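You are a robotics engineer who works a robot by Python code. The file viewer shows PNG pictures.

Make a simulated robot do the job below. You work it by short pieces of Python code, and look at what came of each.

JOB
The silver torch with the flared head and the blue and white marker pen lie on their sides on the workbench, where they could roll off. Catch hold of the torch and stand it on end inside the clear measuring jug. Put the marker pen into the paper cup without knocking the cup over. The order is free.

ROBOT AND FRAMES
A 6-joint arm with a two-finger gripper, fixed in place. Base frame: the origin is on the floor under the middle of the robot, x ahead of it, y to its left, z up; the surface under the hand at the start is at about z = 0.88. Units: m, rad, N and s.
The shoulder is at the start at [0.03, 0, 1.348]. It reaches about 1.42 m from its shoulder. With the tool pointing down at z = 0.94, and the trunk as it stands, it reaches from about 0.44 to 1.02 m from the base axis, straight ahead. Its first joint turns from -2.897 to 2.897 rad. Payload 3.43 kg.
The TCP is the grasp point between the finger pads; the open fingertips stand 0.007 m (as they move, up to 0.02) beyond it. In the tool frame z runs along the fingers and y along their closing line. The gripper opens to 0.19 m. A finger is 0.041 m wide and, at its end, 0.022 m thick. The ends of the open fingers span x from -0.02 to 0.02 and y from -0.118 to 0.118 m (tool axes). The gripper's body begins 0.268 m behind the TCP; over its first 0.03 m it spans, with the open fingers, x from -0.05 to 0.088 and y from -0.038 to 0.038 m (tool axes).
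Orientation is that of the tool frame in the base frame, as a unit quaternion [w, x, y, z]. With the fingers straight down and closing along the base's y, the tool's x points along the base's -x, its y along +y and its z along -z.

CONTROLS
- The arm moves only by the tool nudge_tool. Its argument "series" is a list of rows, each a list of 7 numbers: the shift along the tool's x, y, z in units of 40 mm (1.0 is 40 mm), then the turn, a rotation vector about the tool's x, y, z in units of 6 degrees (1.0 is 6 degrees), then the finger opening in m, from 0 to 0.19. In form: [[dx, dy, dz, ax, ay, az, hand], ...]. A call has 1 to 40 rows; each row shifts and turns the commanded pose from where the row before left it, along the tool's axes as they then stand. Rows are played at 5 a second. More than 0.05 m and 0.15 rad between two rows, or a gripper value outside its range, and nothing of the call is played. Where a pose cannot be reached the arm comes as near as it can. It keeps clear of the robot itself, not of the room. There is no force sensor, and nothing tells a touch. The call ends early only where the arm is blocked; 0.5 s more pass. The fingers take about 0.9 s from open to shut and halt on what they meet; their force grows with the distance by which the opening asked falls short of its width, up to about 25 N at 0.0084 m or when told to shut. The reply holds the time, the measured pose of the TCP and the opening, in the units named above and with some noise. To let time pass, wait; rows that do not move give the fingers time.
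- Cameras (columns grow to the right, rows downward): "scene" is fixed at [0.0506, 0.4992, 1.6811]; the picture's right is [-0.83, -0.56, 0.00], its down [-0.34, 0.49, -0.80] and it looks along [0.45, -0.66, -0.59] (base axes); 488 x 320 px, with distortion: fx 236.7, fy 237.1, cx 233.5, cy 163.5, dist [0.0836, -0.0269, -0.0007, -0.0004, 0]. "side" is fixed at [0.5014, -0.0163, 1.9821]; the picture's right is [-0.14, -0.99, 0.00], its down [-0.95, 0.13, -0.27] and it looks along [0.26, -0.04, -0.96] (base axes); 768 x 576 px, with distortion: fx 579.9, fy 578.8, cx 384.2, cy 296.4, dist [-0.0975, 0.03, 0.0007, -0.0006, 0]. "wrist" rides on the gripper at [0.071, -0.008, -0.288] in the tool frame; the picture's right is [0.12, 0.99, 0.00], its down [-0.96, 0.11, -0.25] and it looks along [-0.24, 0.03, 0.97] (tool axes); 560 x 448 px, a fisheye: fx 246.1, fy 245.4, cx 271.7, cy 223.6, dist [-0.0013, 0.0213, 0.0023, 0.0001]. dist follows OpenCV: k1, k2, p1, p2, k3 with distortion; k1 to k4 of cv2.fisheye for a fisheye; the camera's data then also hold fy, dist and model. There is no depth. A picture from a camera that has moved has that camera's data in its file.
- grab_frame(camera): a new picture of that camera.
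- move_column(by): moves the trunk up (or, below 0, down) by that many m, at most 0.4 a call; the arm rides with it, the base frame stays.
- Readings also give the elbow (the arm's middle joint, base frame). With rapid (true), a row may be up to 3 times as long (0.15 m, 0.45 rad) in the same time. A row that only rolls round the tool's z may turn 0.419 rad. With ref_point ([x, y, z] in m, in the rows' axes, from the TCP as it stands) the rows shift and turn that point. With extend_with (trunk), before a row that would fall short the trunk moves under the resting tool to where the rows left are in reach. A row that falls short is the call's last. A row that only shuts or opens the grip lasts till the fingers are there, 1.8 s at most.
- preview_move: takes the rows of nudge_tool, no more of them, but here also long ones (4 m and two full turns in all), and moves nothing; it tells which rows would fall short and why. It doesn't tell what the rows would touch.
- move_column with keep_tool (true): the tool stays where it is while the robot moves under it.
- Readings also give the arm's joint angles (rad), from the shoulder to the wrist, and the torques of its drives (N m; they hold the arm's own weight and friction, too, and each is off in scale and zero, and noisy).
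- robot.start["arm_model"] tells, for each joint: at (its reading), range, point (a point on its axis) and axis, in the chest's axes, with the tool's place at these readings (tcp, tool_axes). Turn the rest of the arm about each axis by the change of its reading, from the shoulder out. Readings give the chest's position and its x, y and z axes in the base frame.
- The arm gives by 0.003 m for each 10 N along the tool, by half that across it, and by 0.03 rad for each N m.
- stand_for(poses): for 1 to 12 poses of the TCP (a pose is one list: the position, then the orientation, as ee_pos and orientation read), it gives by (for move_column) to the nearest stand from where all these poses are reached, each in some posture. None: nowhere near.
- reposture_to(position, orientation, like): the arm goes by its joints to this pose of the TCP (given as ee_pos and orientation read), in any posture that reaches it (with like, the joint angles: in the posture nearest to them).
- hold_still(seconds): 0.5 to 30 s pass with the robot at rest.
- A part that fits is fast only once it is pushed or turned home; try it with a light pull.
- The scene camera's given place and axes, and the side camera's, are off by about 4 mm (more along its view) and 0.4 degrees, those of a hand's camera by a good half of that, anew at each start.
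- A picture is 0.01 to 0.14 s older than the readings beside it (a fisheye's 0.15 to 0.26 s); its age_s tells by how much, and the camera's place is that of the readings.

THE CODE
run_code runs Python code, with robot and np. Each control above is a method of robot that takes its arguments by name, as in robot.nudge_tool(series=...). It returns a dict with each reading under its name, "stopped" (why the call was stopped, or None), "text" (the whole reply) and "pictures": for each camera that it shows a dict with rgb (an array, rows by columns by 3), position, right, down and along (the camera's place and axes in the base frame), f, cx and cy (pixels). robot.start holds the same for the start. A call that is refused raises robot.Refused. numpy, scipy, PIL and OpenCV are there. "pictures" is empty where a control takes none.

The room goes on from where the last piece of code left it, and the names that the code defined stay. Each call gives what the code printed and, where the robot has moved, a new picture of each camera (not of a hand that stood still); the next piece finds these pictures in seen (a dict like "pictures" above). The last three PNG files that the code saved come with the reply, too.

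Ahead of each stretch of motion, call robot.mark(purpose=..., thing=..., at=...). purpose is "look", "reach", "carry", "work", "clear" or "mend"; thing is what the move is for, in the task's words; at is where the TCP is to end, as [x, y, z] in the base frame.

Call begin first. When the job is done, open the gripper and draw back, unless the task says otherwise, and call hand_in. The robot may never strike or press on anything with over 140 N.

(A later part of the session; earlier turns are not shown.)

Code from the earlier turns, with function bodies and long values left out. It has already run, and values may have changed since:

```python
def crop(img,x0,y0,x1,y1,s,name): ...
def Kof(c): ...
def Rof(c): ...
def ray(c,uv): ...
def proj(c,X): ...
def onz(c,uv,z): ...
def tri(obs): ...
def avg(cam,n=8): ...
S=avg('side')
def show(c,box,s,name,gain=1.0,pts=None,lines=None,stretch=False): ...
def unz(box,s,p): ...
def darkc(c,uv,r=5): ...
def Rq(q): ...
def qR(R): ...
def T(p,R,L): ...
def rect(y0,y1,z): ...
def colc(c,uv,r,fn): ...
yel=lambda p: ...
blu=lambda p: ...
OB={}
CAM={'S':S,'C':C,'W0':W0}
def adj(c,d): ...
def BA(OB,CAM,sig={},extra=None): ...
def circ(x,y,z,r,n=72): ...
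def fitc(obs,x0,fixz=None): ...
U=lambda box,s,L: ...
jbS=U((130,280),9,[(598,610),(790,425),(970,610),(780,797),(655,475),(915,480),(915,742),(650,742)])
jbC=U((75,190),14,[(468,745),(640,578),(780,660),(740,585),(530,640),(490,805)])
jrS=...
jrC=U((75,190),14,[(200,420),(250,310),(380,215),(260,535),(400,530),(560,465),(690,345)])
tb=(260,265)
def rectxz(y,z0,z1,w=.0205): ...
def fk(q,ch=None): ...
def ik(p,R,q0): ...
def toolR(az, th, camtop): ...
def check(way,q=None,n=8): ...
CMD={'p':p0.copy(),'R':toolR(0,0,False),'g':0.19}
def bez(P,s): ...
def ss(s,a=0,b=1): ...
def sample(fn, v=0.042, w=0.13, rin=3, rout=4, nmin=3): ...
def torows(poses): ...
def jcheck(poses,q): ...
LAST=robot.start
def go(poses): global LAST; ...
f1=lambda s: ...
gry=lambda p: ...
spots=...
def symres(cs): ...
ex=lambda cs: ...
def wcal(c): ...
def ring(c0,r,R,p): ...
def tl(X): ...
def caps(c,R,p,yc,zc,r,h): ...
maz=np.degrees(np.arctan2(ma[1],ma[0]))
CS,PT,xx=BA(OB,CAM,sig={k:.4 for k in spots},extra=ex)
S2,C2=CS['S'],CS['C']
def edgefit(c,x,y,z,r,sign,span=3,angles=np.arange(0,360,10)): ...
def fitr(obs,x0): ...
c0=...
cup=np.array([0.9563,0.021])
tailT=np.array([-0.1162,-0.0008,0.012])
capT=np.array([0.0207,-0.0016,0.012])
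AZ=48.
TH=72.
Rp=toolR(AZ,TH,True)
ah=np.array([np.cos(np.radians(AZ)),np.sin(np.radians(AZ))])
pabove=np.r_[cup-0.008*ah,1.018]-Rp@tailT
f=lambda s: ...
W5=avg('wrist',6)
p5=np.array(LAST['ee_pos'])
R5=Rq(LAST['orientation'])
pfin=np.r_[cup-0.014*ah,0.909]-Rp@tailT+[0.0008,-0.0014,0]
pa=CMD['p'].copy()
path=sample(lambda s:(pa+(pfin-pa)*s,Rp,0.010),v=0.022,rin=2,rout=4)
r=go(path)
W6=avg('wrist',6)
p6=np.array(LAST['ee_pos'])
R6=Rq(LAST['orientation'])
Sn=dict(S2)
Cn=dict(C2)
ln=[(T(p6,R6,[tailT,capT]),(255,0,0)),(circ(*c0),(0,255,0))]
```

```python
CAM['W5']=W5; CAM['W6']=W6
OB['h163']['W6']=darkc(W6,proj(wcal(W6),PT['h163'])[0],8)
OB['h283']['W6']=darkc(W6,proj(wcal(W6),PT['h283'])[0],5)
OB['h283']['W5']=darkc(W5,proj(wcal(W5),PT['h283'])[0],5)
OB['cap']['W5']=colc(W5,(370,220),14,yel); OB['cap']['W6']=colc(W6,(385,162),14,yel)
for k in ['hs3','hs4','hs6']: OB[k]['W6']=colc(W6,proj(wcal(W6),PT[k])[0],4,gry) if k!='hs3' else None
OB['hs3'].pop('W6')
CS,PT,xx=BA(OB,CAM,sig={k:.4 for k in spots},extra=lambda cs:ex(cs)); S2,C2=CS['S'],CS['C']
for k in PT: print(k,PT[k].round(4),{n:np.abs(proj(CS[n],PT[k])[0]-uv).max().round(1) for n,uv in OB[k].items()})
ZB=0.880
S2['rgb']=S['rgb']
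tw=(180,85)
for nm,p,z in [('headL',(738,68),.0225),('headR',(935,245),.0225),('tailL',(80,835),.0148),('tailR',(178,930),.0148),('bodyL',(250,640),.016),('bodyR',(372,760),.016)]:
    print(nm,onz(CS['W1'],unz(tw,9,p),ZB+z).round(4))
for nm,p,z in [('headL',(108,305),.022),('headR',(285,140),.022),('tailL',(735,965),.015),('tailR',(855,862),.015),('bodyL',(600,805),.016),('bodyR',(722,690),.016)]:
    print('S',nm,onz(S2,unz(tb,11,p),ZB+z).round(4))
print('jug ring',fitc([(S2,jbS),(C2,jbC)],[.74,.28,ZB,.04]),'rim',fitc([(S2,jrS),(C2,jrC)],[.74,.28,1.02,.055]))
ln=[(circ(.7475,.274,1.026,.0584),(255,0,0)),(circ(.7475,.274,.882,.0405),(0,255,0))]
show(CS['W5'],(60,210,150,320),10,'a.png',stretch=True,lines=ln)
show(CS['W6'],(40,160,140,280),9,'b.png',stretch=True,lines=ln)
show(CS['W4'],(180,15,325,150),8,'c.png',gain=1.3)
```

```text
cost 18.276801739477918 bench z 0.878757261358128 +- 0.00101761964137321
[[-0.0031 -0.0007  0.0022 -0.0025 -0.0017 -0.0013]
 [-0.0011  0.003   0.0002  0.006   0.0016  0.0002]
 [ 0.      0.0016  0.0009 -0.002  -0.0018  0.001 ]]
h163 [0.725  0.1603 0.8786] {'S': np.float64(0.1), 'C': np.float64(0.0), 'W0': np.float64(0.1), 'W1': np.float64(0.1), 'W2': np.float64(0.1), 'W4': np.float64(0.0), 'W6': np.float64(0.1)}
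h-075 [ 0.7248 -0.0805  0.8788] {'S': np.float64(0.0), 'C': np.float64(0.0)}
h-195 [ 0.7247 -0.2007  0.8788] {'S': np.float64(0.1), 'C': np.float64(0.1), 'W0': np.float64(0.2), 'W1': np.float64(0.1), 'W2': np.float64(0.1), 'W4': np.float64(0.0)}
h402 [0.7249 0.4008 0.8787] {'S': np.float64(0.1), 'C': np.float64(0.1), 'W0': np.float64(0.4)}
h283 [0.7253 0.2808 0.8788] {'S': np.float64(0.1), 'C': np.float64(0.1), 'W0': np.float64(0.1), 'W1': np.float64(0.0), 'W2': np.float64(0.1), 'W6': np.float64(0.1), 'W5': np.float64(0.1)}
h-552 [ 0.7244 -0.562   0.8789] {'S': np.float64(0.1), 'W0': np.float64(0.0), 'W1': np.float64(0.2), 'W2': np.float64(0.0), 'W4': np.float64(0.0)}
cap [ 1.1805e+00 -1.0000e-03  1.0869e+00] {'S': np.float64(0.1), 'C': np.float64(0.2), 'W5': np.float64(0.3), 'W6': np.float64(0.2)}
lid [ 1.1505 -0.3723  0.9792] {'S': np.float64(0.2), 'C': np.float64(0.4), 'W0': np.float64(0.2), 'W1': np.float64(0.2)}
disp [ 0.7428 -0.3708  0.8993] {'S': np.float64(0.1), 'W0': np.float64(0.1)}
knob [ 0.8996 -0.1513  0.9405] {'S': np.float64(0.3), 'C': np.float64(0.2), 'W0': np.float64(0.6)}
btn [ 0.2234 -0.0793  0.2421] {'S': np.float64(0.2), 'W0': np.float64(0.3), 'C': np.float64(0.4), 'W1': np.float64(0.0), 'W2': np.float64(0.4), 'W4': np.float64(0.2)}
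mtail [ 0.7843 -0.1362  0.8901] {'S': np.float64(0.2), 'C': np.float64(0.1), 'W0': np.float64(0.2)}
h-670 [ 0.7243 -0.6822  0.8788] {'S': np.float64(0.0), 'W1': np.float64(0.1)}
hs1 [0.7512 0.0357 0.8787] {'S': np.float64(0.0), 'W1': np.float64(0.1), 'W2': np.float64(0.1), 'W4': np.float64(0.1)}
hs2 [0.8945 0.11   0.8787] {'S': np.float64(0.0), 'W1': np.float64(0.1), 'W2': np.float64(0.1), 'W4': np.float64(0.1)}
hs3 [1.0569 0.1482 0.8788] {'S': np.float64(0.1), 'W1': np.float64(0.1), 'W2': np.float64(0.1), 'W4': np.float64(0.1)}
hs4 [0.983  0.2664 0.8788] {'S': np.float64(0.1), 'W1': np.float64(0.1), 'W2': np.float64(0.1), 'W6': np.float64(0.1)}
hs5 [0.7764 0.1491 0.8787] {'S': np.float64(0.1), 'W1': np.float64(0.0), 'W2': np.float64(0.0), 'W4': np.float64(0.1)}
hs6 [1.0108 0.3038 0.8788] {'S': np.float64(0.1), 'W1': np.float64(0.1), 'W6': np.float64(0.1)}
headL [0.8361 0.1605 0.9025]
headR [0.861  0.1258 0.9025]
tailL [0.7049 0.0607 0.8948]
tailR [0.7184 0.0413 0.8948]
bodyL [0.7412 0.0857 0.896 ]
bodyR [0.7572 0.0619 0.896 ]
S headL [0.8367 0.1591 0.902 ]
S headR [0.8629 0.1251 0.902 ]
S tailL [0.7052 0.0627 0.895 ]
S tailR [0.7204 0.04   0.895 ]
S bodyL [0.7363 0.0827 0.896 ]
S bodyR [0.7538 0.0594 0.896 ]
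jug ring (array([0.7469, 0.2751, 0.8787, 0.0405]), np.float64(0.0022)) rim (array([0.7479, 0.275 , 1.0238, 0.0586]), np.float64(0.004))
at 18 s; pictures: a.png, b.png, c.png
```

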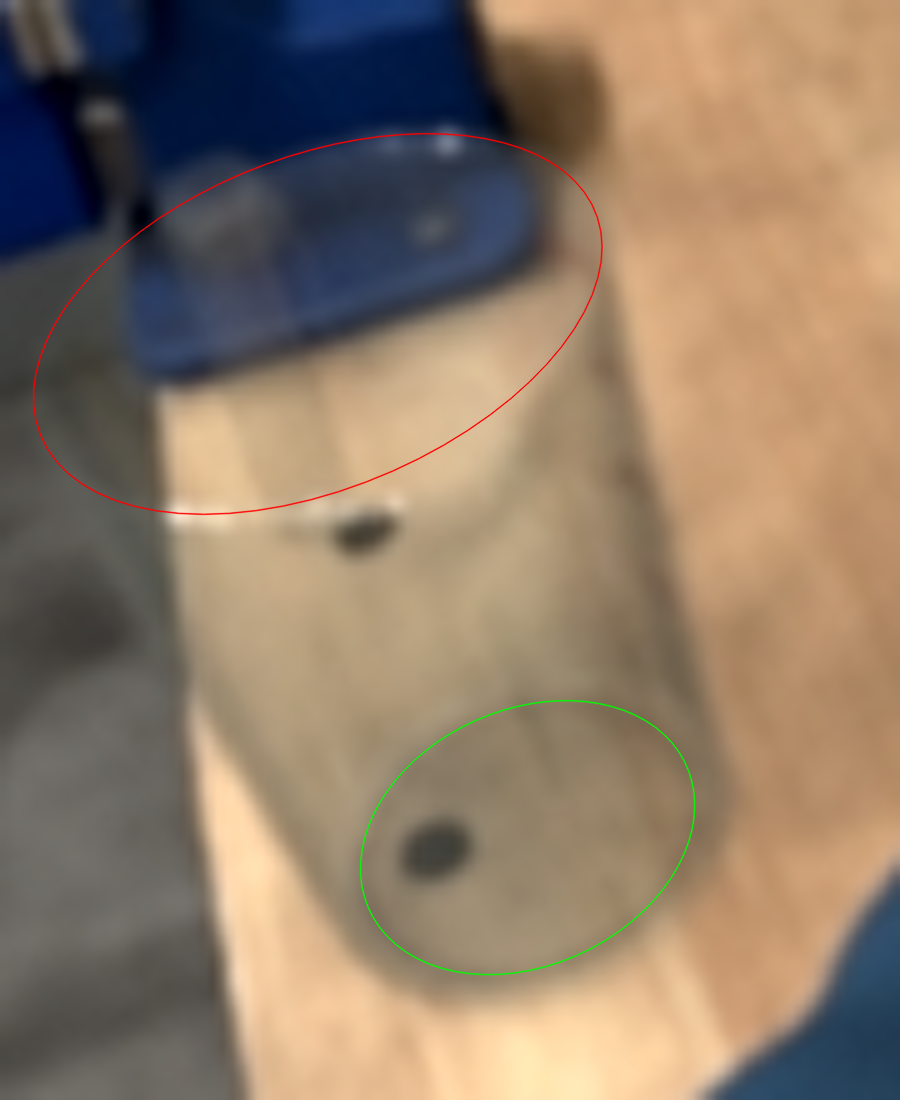

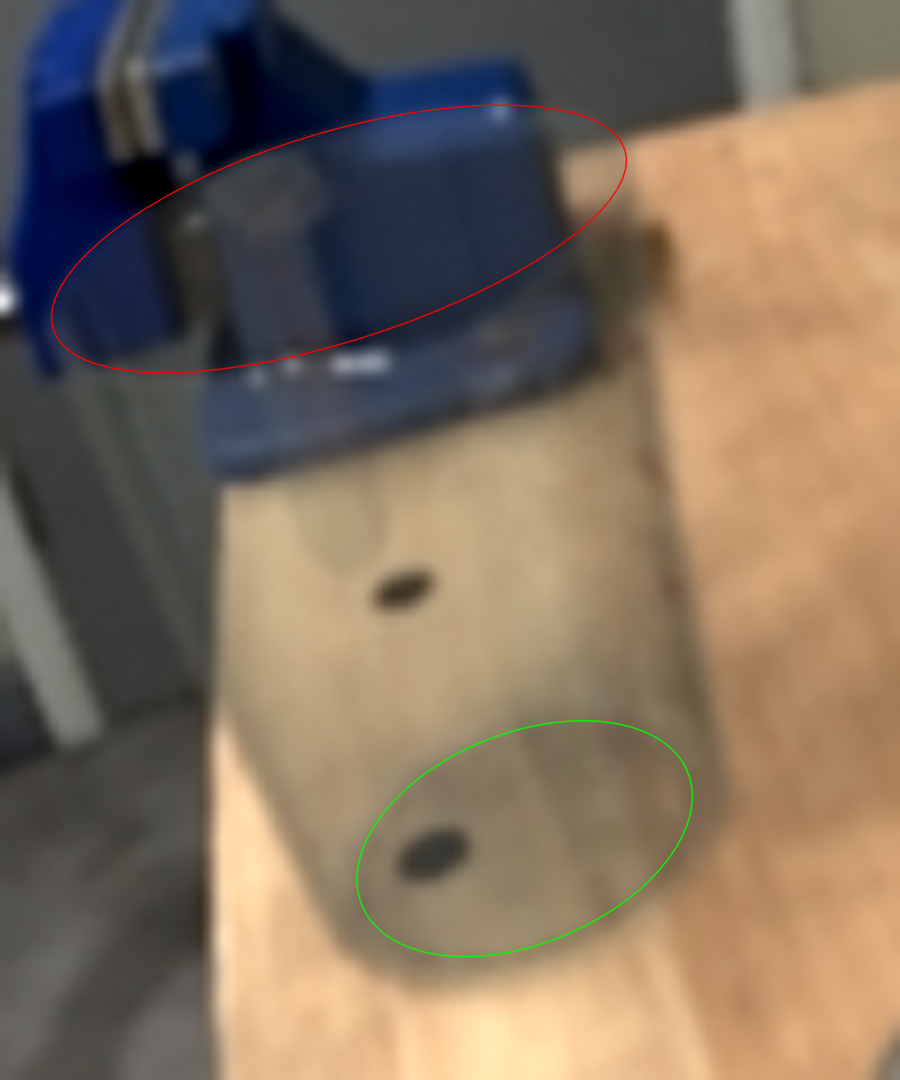

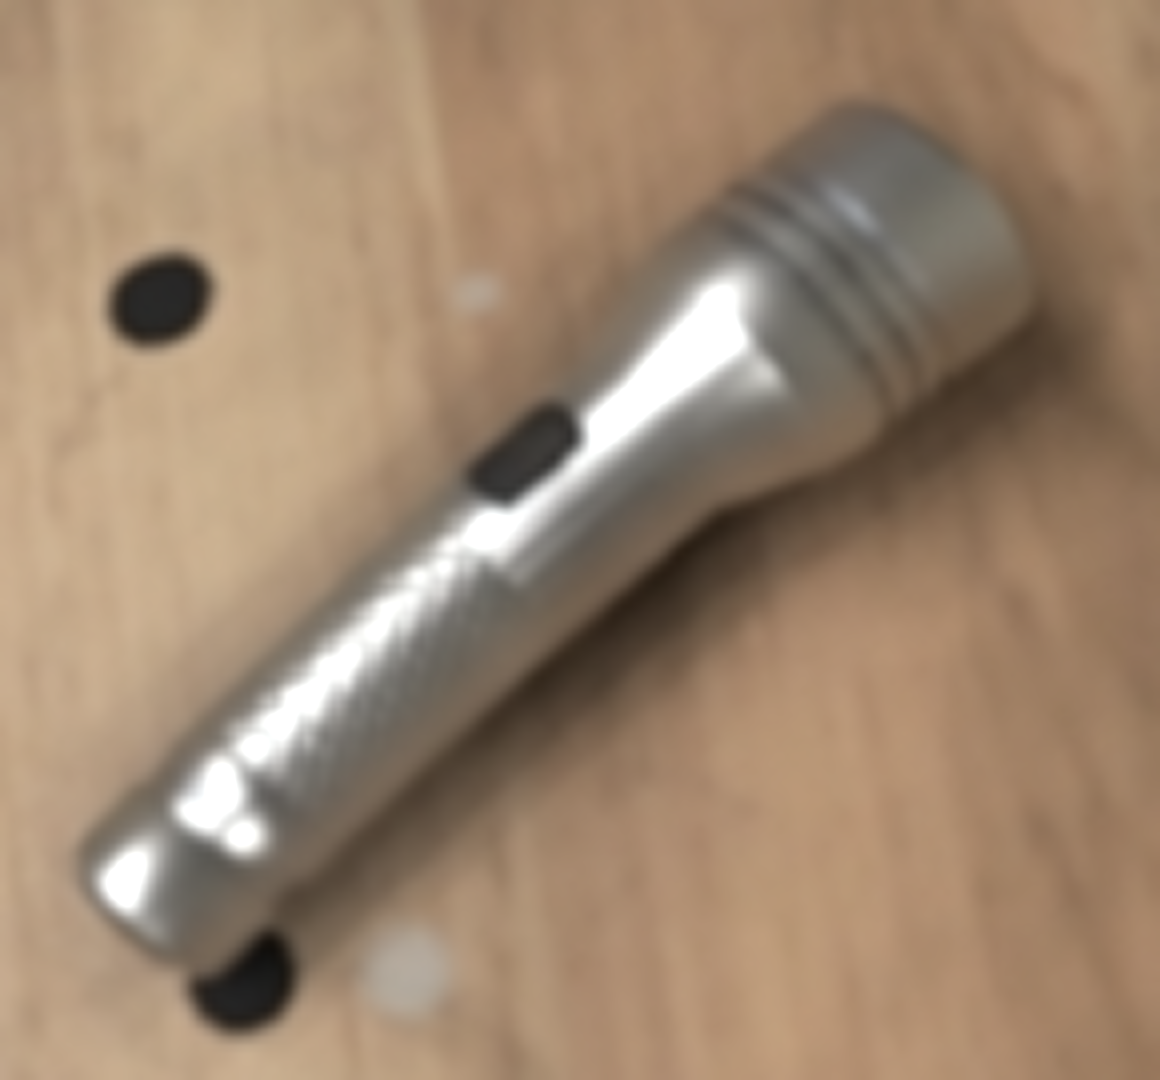

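```python
pa=CMD['p'].copy(); a3=np.r_[ah,0]
pb=pa-0.10*a3+[-0.012,0.012,0.035]
path=[(pa,Rp,0.0235),(pa,Rp,0.028),(pa,Rp,0.028)]
path+=sample(lambda s:(bez([pa,pa-0.035*a3+[0,0,0.028],pb],s),Rp,0.028+0.014*ss(s,.4,1)),v=0.035,rin=3,rout=1.5)
print(len(path))
robot.mark(purpose='clear',thing='blue and white marker pen',at=[float(a) for a in pb])
r=go(path)
W7=avg('wrist',6); Sn=dict(S2); Sn['rgb']=avg('side',6)['rgb']
ln=[(circ(*c0),(0,255,0))]
show(wcal(W7),(190,170,350,340),6,'a.png',gain=1.5,lines=ln)
show(Sn,(290,165,380,255),10,'b.png',gain=1.4,lines=ln)
```

```text
8
time_s: 21.1
ee_pos: [0.8869, -0.0382, 1.0562]
orientation: [-0.237, 0.739, 0.329, 0.538]
gripper_width: 0.0422
joint angles: [0.51, 1.056, 0.0, 1.817, 1.705, 1.206, 0.276]
joint torques: [3.57, -53.7, 2.57, -5.58, 1.0, 1.88, 0.04]
elbow: [0.4827, -0.2531, 1.5916]
joints allow a turn about the tool's z of: [2.618, -3.316]
trunk travel left (down, up): [-0.325, 0.115]
chest position: [0.0014, -0.0007, 1.3451]
chest axes: [[1.0, 0.0001, -0.0011], [-0.0001, 1.0, 0.0001], [0.0011, -0.0001, 1.0]]
stopped None pos err mm [ 1.1 -2.7 -2. ] rot err deg [-0.13 -0.17 -0.16]
at 21 s; pictures: scene, wrist, side, a.png, b.png
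```

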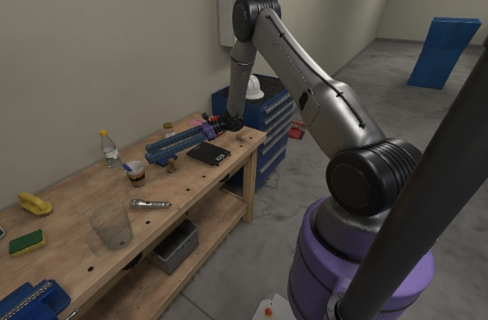

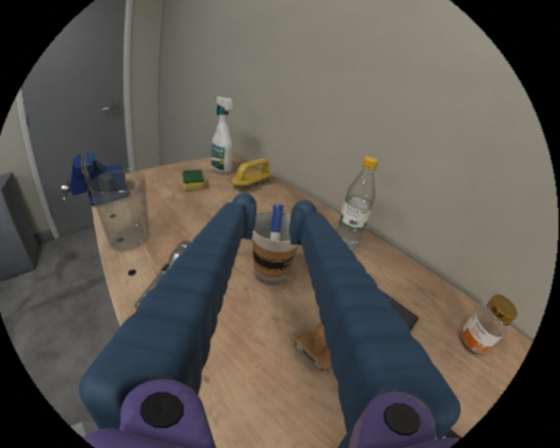

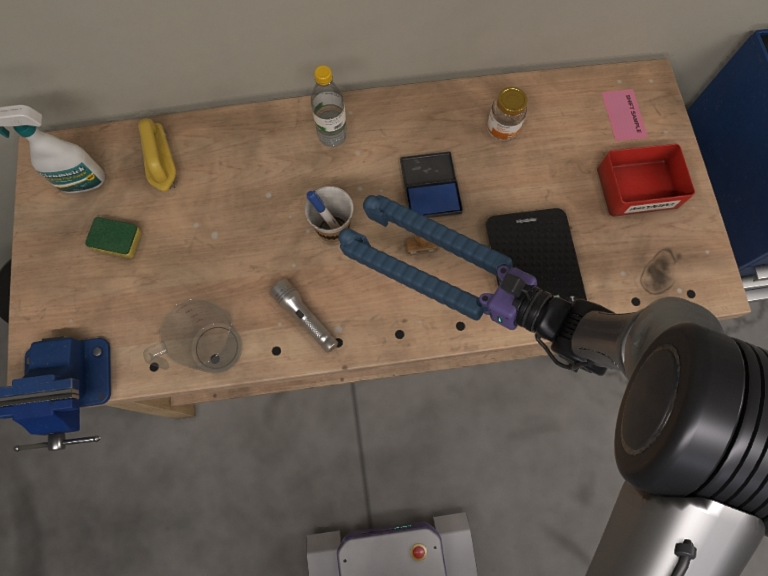

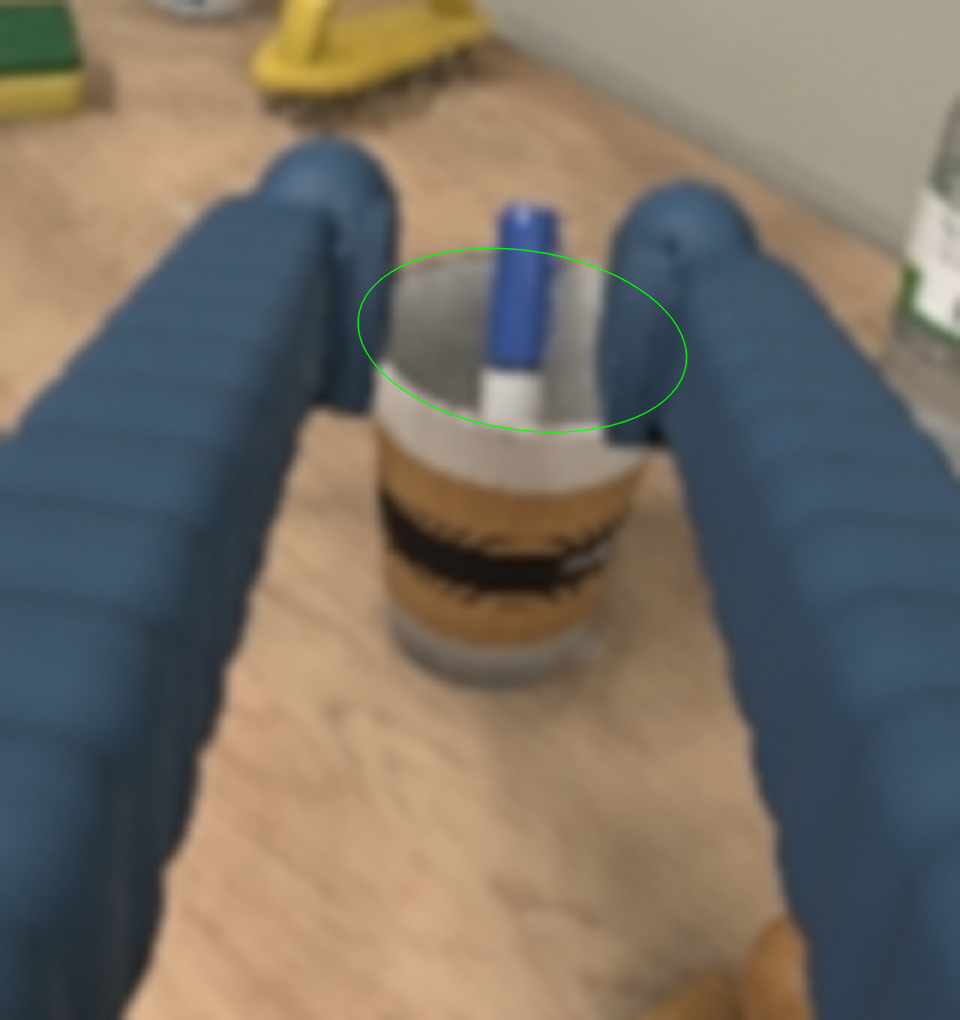

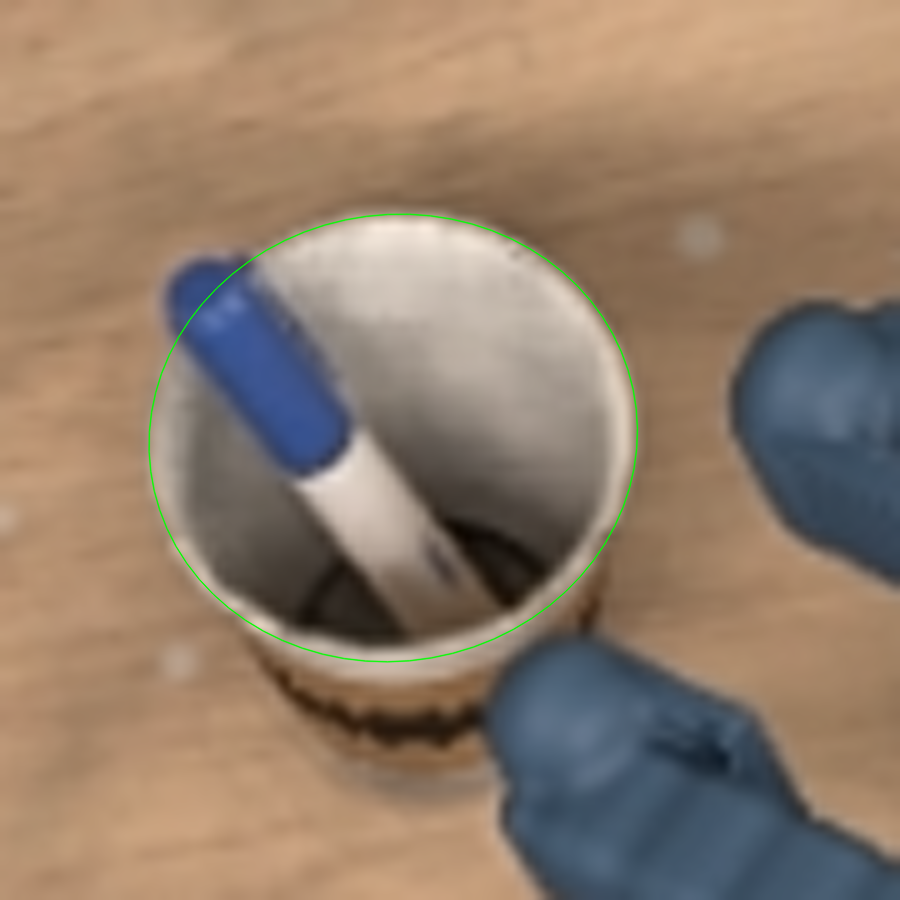

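```python
ZB=0.8797
ttail=np.array([0.7122,0.0512,ZB+.013]); thead=np.array([0.8492,0.1426,ZB+.0242]); ta=(thead-ttail)/np.linalg.norm(thead-ttail); taz=np.degrees(np.arctan2(ta[1],ta[0]))
TT=80.; Rt=toolR(taz,TT,True); sph=np.array([-.0135,0,.006])
pt_=np.r_[(ttail+0.035*ta)[:2],ZB+.0145+.001]-Rt@sph
pre=pt_+[0,0,0.04]; pa=CMD['p'].copy()
f=lambda s:(bez([pa,[0.80,-0.02,1.05],[pre[0],pre[1],1.02],pre],s),toolR(AZ+(taz-AZ)*ss(s,0,.8),TH+(TT-TH)*ss(s,0,.8),True),0.042+0.02*ss(s,0,.5))
path=sample(f,v=0.04,rin=2,rout=4); Q=jcheck(path,LAST['joint angles'])
print(pt_,[np.round(j,2) for j in fk(Q[-1])[2]])
qg=ik(pt_,Rt,Q[-1])[0]; print(qg.round(2),[np.round(j,2) for j in fk(qg)[2]])
jug=np.array([.7475,.275])
headT=Rt.T@(thead-pt_); tlT=Rt.T@(ttail-pt_); print('head in tool',headT,'tail',tlT)
def carry(azf,pstart,thf=TT-93.9):
    Rf=toolR(azf,thf,True); af=np.array([np.cos(np.radians(azf)),np.sin(np.radians(azf))])
    h0=pstart+Rt@headT; hf=np.r_[jug-0.013*af,1.05]
    def g(s):
        R=toolR(taz+(azf-taz)*ss(s,0.05,0.8),TT+(thf-TT)*ss(s,0.0,0.85),True)
        h=bez([h0,h0+[0,0,0.03],h0+[-.02,0,0.10],[0.80,0.17,1.13],hf+[0,0,0.05],hf],s)
        return h-R@headT,R,0.0
    return g
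for azf in [60,75,90,105]:
    pp=sample(carry(azf,pt_),v=0.036,w=0.11); print(azf,end=' '); jcheck(pp,qg)
print(robot.preview_move(series=torows(path+[(pt_,Rt,.06)]))['text'])
```

```text
n 9 qend [ 0.4   1.37  0.    2.28  2.16  1.68 -0.42] max dq [0.04 0.08 0.   0.13 0.12 0.13 0.16] min|q6| 1.21 margin 0.25
[0.73828287 0.06860127 0.90953679] [array([ 0.03, -0.  ,  1.17]), array([ 0.03, -0.  ,  1.35]), array([ 0.18, -0.07,  1.38]), array([ 0.55, -0.22,  1.42]), array([ 0.53, -0.21,  1.28]), array([ 0.4 , -0.16,  1.02]), array([ 0.46, -0.12,  1.01])]
[ 0.4   1.44  0.    2.21  2.16  1.68 -0.42] [array([ 0.03, -0.  ,  1.17]), array([ 0.03, -0.  ,  1.35]), array([ 0.19, -0.07,  1.37]), array([ 0.56, -0.23,  1.38]), array([ 0.53, -0.21,  1.24]), array([ 0.4 , -0.16,  0.98]), array([ 0.46, -0.12,  0.97])]
head in tool [1.76023517e-02 4.42032990e-17 1.32288899e-01] tail [-2.20256999e-02  4.20334621e-17 -2.79547208e-02]
60 n 21 qend [-0.44  0.79  0.    1.19 -0.14  1.36  2.58] max dq [0.07 0.15 0.   0.13 0.4  0.19 0.44] min|q6| 0.47 margin 0.18
75 n 22 qend [-0.47  0.76  0.    1.26 -0.19  1.29  2.37] max dq [0.08 0.14 0.   0.1  0.3  0.17 0.32] min|q6| 0.58 margin 0.21
90 n 23 qend [-0.48  0.72  0.    1.34 -0.23  1.21  2.15] max dq [0.08 0.14 0.   0.09 0.25 0.17 0.25] min|q6| 0.67 margin 0.24
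105 n 24 qend [-0.5   0.68  0.    1.42 -0.26  1.11  1.93] max dq [0.08 0.13 0.   0.09 0.21 0.17 0.21] min|q6| 0.76 margin 0.26
every row is in reach
at 21 s; pictures: scene, wrist, side
```

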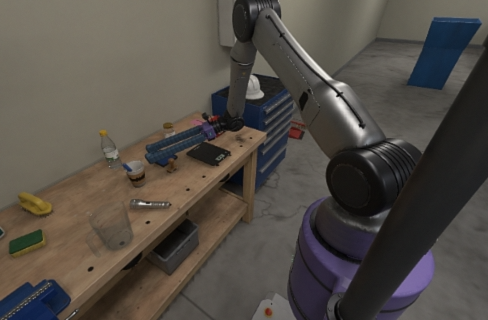

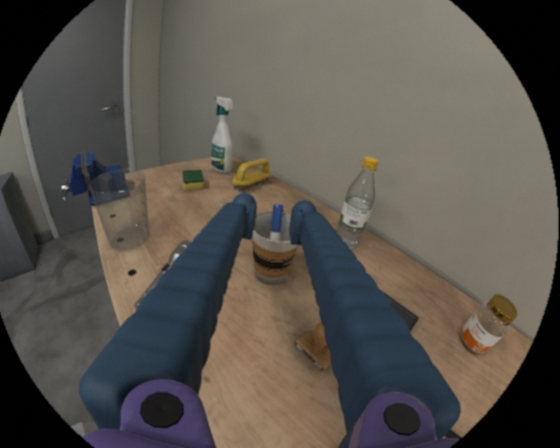

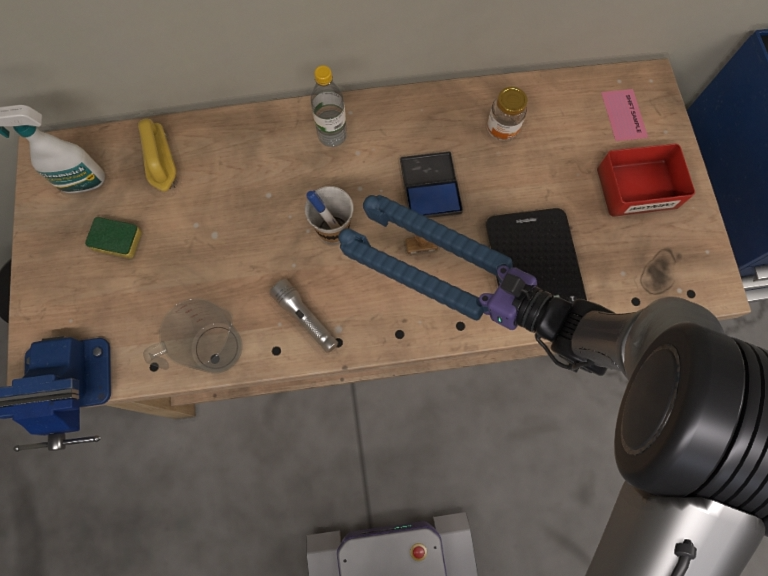

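```python
robot.mark(purpose='reach',thing='silver torch',at=[float(a) for a in pt_])
r=go(path)
W8=avg('wrist',6); p8=np.array(LAST['ee_pos']);R8=Rq(LAST['orientation'])
Sn=dict(S2); Sn['rgb']=avg('side',6)['rgb']
def torchlines(tail,head):
    a=(head-tail)/np.linalg.norm(head-tail); u=np.cross(a,[.1,.2,1]);u/=np.linalg.norm(u);v=np.cross(a,u); t=np.linspace(0,2*np.pi,40)[:,None]
    L=np.linalg.norm(head-tail)
    return [(tail+s*a+r*(np.cos(t)*u+np.sin(t)*v),(255,0,0)) for s,r in [(0,.013),(.035,.0143),(.127,.0215),(L,.0215)]]+[([tail,head],(255,255,0))]
ln=torchlines(ttail,thead)
show(wcal(W8),(200,170,340,310),7,'a.png',gain=1.5,lines=ln)
show(Sn,(260,265,390,395),8,'b.png',gain=1.4,lines=ln+[(caps(Sn,R8,p8,y,.006,.0145,.0135),(0,255,0)) for y in(-.0468,.0468)])
```

```text
time_s: 23.3
ee_pos: [0.7382, 0.0704, 0.9493]
orientation: [-0.186, 0.733, 0.223, 0.615]
gripper_width: 0.0617
joint angles: [0.405, 1.36, 0.0, 2.283, 2.164, 1.677, -0.419]
joint torques: [4.15, -47.99, 2.7, 4.88, -0.24, 1.78, 0.09]
elbow: [0.5535, -0.2234, 1.4233]
joints allow a turn about the tool's z of: [3.316, -2.443]
trunk travel left (down, up): [-0.325, 0.115]
chest position: [0.0014, -0.0003, 1.3451]
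chest axes: [[1.0, 0.0, -0.0011], [0.0, 1.0, -0.0002], [0.0011, 0.0002, 1.0]]
stopped None pos err mm [-0.1  1.8 -0.2] rot err deg [-0.1  -0.02  0.06]
at 23 s; pictures: scene, wrist, side, a.png, b.png
```

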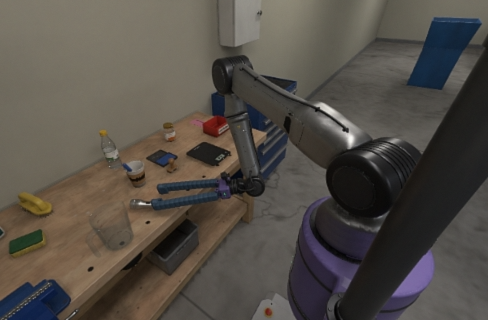

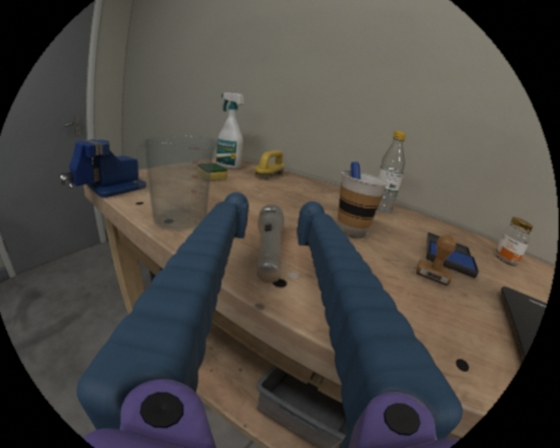

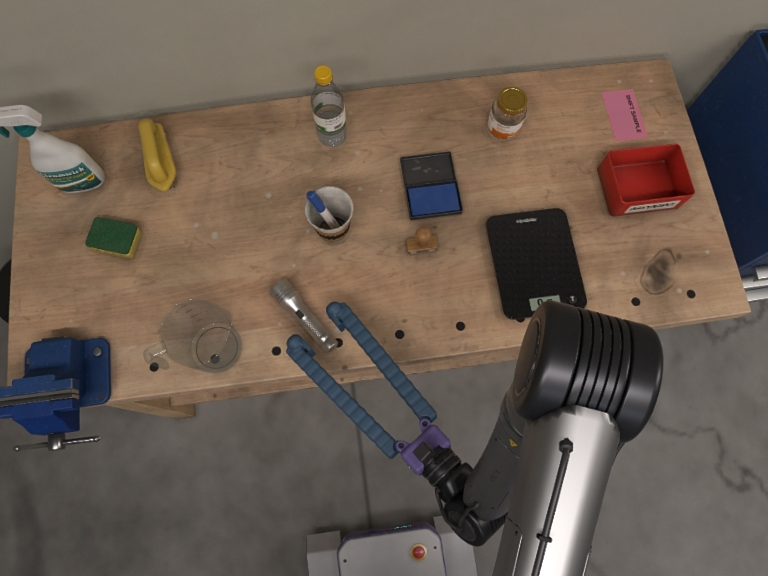

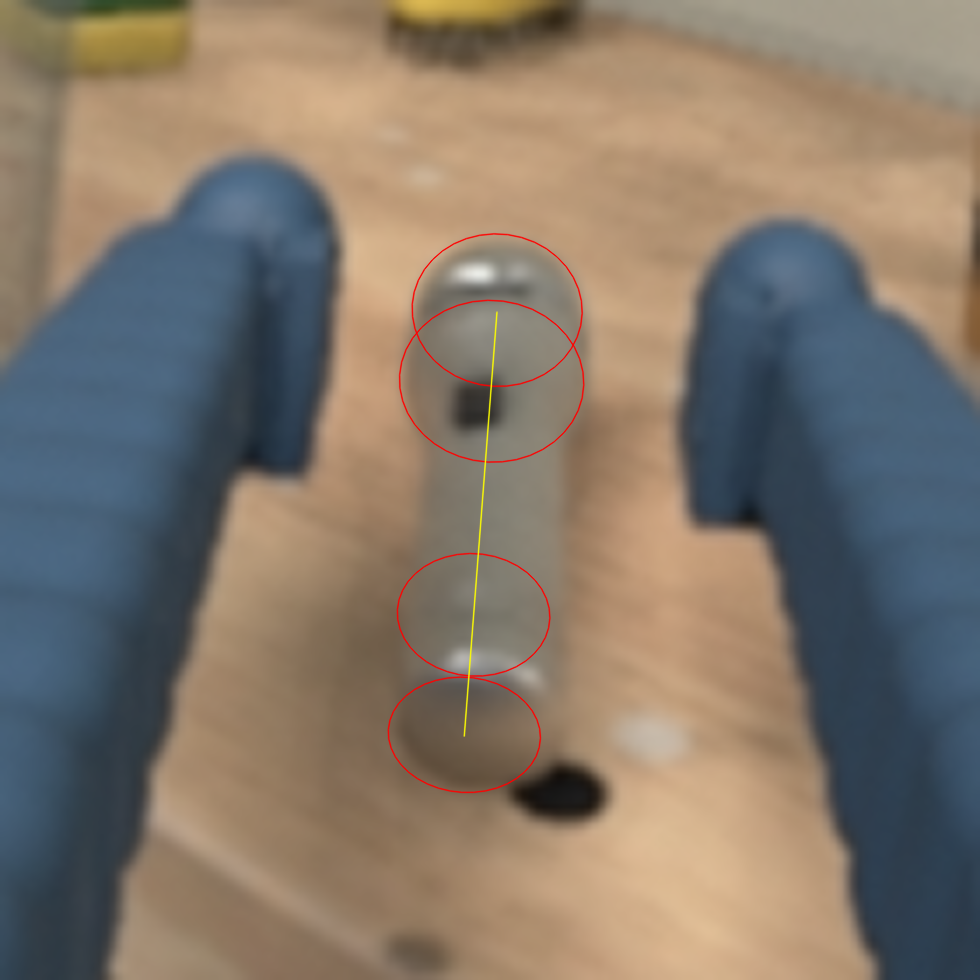

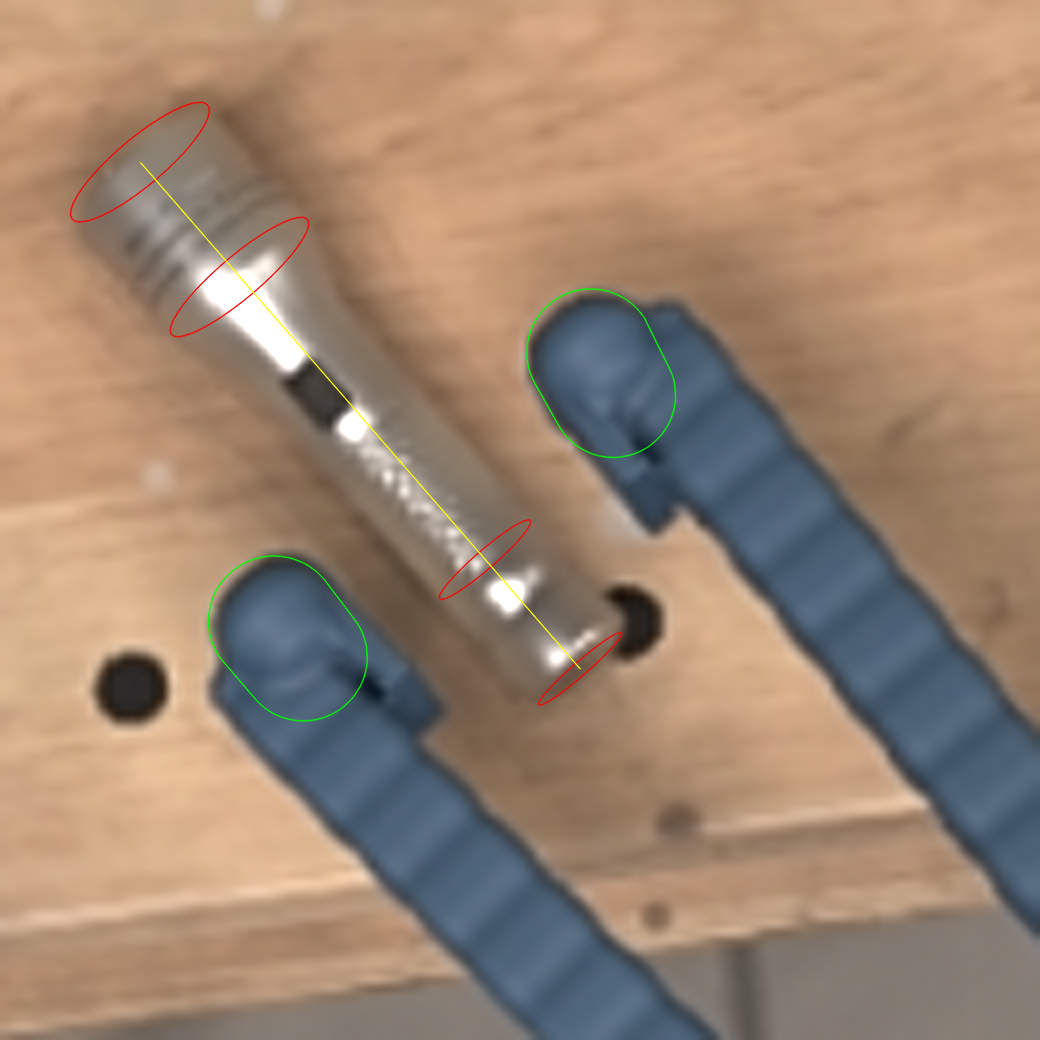

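```python
def ontoolx(c,uv,p,R,x=0):
    o=R.T@(c['position']-p); d=R.T@ray(c,uv); return o+d*(x-o[0])/d[0]
Sn['rgb']=avg('side',12)['rgb']
bx=(278,292,372,385)
show(Sn,bx,11,'a.png',gain=1.5,lines=[(T(p8,R8,[[0,y,-.06],[0,y,.02]]),(255,0,0)) for y in(-.07,-.06,-.03,.03,.06,.07)]+[(T(p8,R8,[[0,-.07,z],[0,.07,z]]),(255,255,0)) for z in(-.02,0,.02)])
for nm,q in [('R corner',(678,302)),('R edge',(760,392)),('R edge2',(1035,730)),('L corner',(210,688)),('L edge',(300,800)),('L edge2',(530,1036)),('Rpad rear',(655,533)),('Lpad rear',(443,708)),('Rcap in',(545,400)),('Lcap in',(335,590))]:
    print(nm,ontoolx(Sn,unz((260,265),8,q),p8,R8).round(4))
ln=[(circ(.7475,.275,1.024,.0585),(255,0,0)),(circ(.7475,.275,.882,.0405),(0,255,0))]
show(wcal(W8),(125,120,235,240),9,'b.png',stretch=True,lines=ln)
show(Sn,(135,285,255,385),9,'c.png',stretch=True,lines=ln)
```

```text
R corner [0.     0.0711 0.0074]
R edge [ 0.      0.0706 -0.0231]
R edge2 [ 0.      0.0632 -0.1271]
L corner [ 0.     -0.0674  0.0093]
L edge [ 0.     -0.0683 -0.0259]
L edge2 [ 0.     -0.0637 -0.1035]
Rpad rear [ 0.      0.031  -0.0327]
Lpad rear [ 0.     -0.0309 -0.0315]
Rcap in [0.     0.0331 0.0102]
Lcap in [ 0.     -0.0316  0.0078]
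at 23 s; pictures: a.png, b.png, c.png
```

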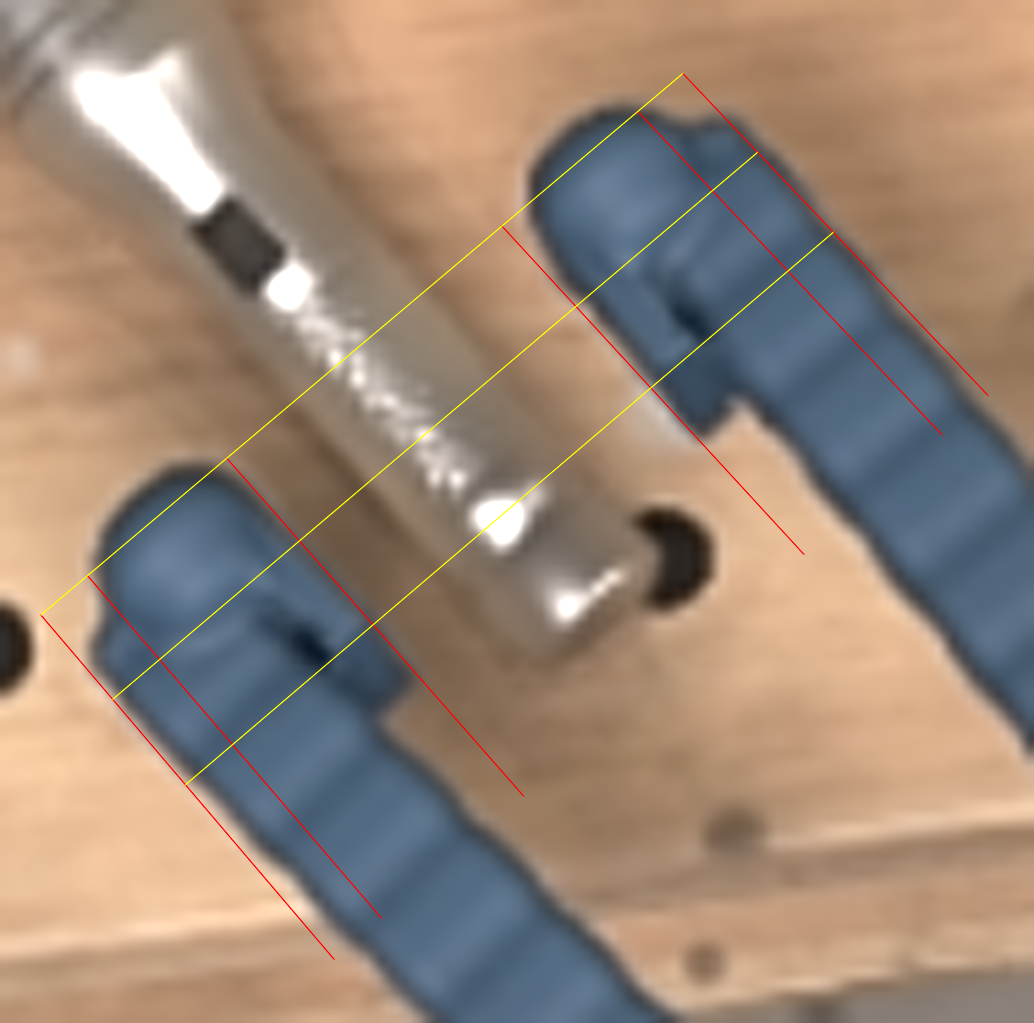

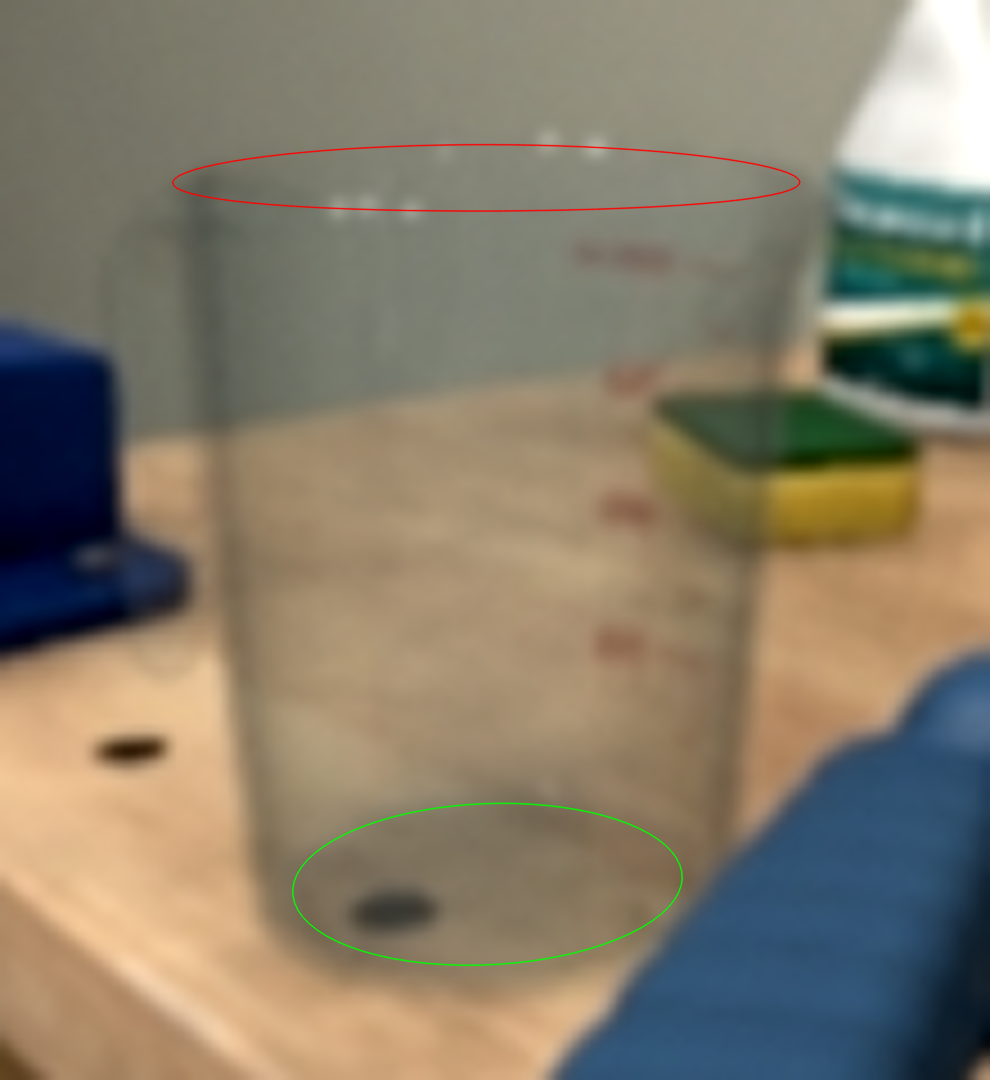

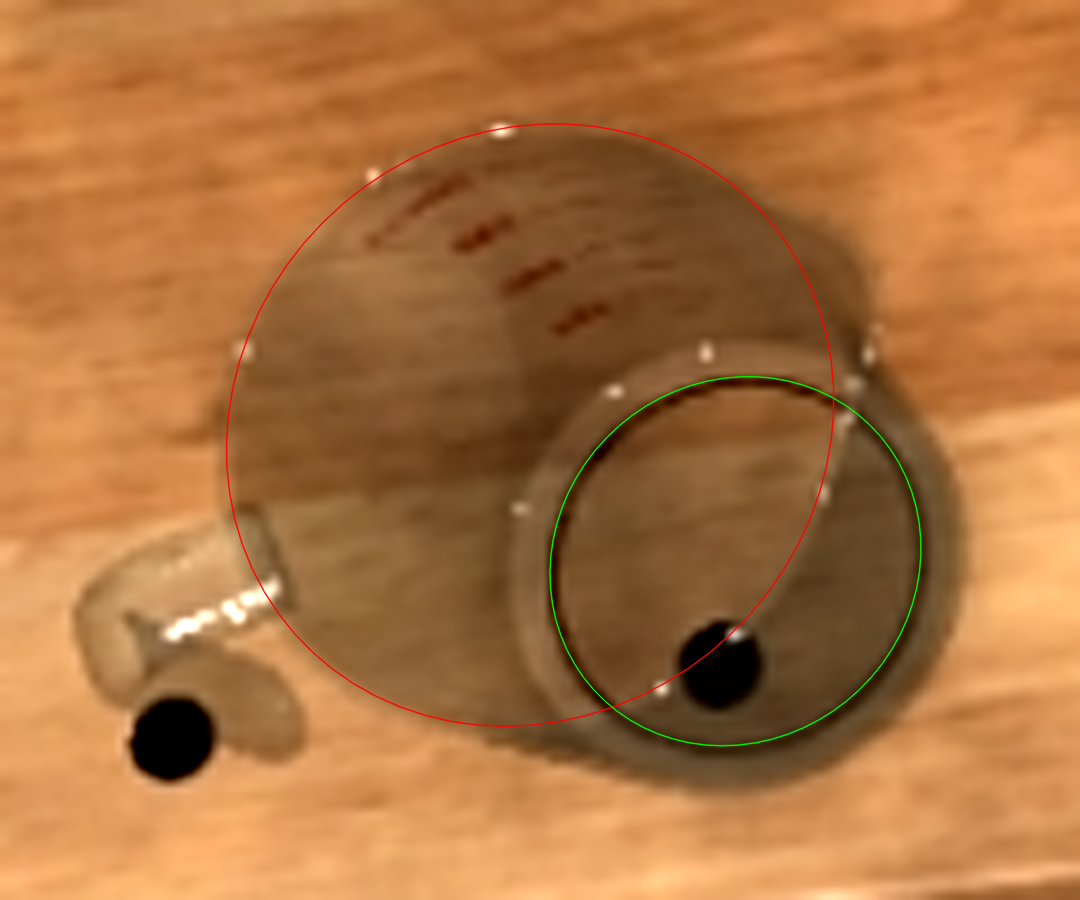

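```python
TT0=TT; TT=89.; Rt=toolR(taz,TT,True)
pt_=np.r_[(ttail+0.0225*ta)[:2],ZB+.0145+.0003]-Rt@sph+Rt[:,1]*0.0016
pa=CMD['p'].copy()
f=lambda s:(pa+(pt_-pa)*np.array([ss(s,0,.7),ss(s,0,.7),s]),toolR(taz,TT0+(TT-TT0)*ss(s,0,.85),True),0.062-0.016*s)
path=sample(f,v=0.016,w=0.06,rin=2,rout=3); jcheck(path,LAST['joint angles'])
pv=robot.preview_move(series=torows(path)); print(pv['text'])
if 'every row is in reach' in pv['text']:
    robot.mark(purpose='reach',thing='silver torch',at=[float(a) for a in pt_])
    r=go(path)
W9=avg('wrist',6); p9=np.array(LAST['ee_pos']);R9=Rq(LAST['orientation'])
Sn['rgb']=avg('side',8)['rgb']
ln=torchlines(ttail,thead)
show(wcal(W9),(215,160,335,280),8,'a.png',gain=1.6,lines=ln)
show(Sn,(278,292,372,385),11,'b.png',gain=1.5,lines=[(T(p9,R9,[[0,0,-.06],[0,0,.12]]),(255,0,0))])
```

```text
n 6 qend [ 0.45  1.56  0.    2.11  2.05  1.82 -0.47] max dq [0.02 0.06 0.   0.05 0.04 0.05 0.02] min|q6| 1.68 margin 0.19
every row is in reach
time_s: 25.4
ee_pos: [0.7245, 0.0576, 0.9093]
orientation: [-0.203, 0.684, 0.205, 0.67]
gripper_width: 0.0463
joint angles: [0.456, 1.557, 0.0, 2.124, 2.047, 1.817, -0.473]
joint torques: [3.42, -47.09, 2.79, 5.55, -0.37, 1.75, 0.14]
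elbow: [0.5414, -0.2509, 1.3126]
joints allow a turn about the tool's z of: [3.491, -2.443]
trunk travel left (down, up): [-0.325, 0.115]
chest position: [0.0012, 0.0002, 1.347]
chest axes: [[1.0, 0.0, -0.0009], [0.0, 1.0, 0.0002], [0.0009, -0.0002, 1.0]]
stopped None pos err mm [-2.5 -1.5  1.2] rot err deg [ 0.07  0.21 -0.17]
at 25 s; pictures: scene, wrist, side, a.png, b.png
```

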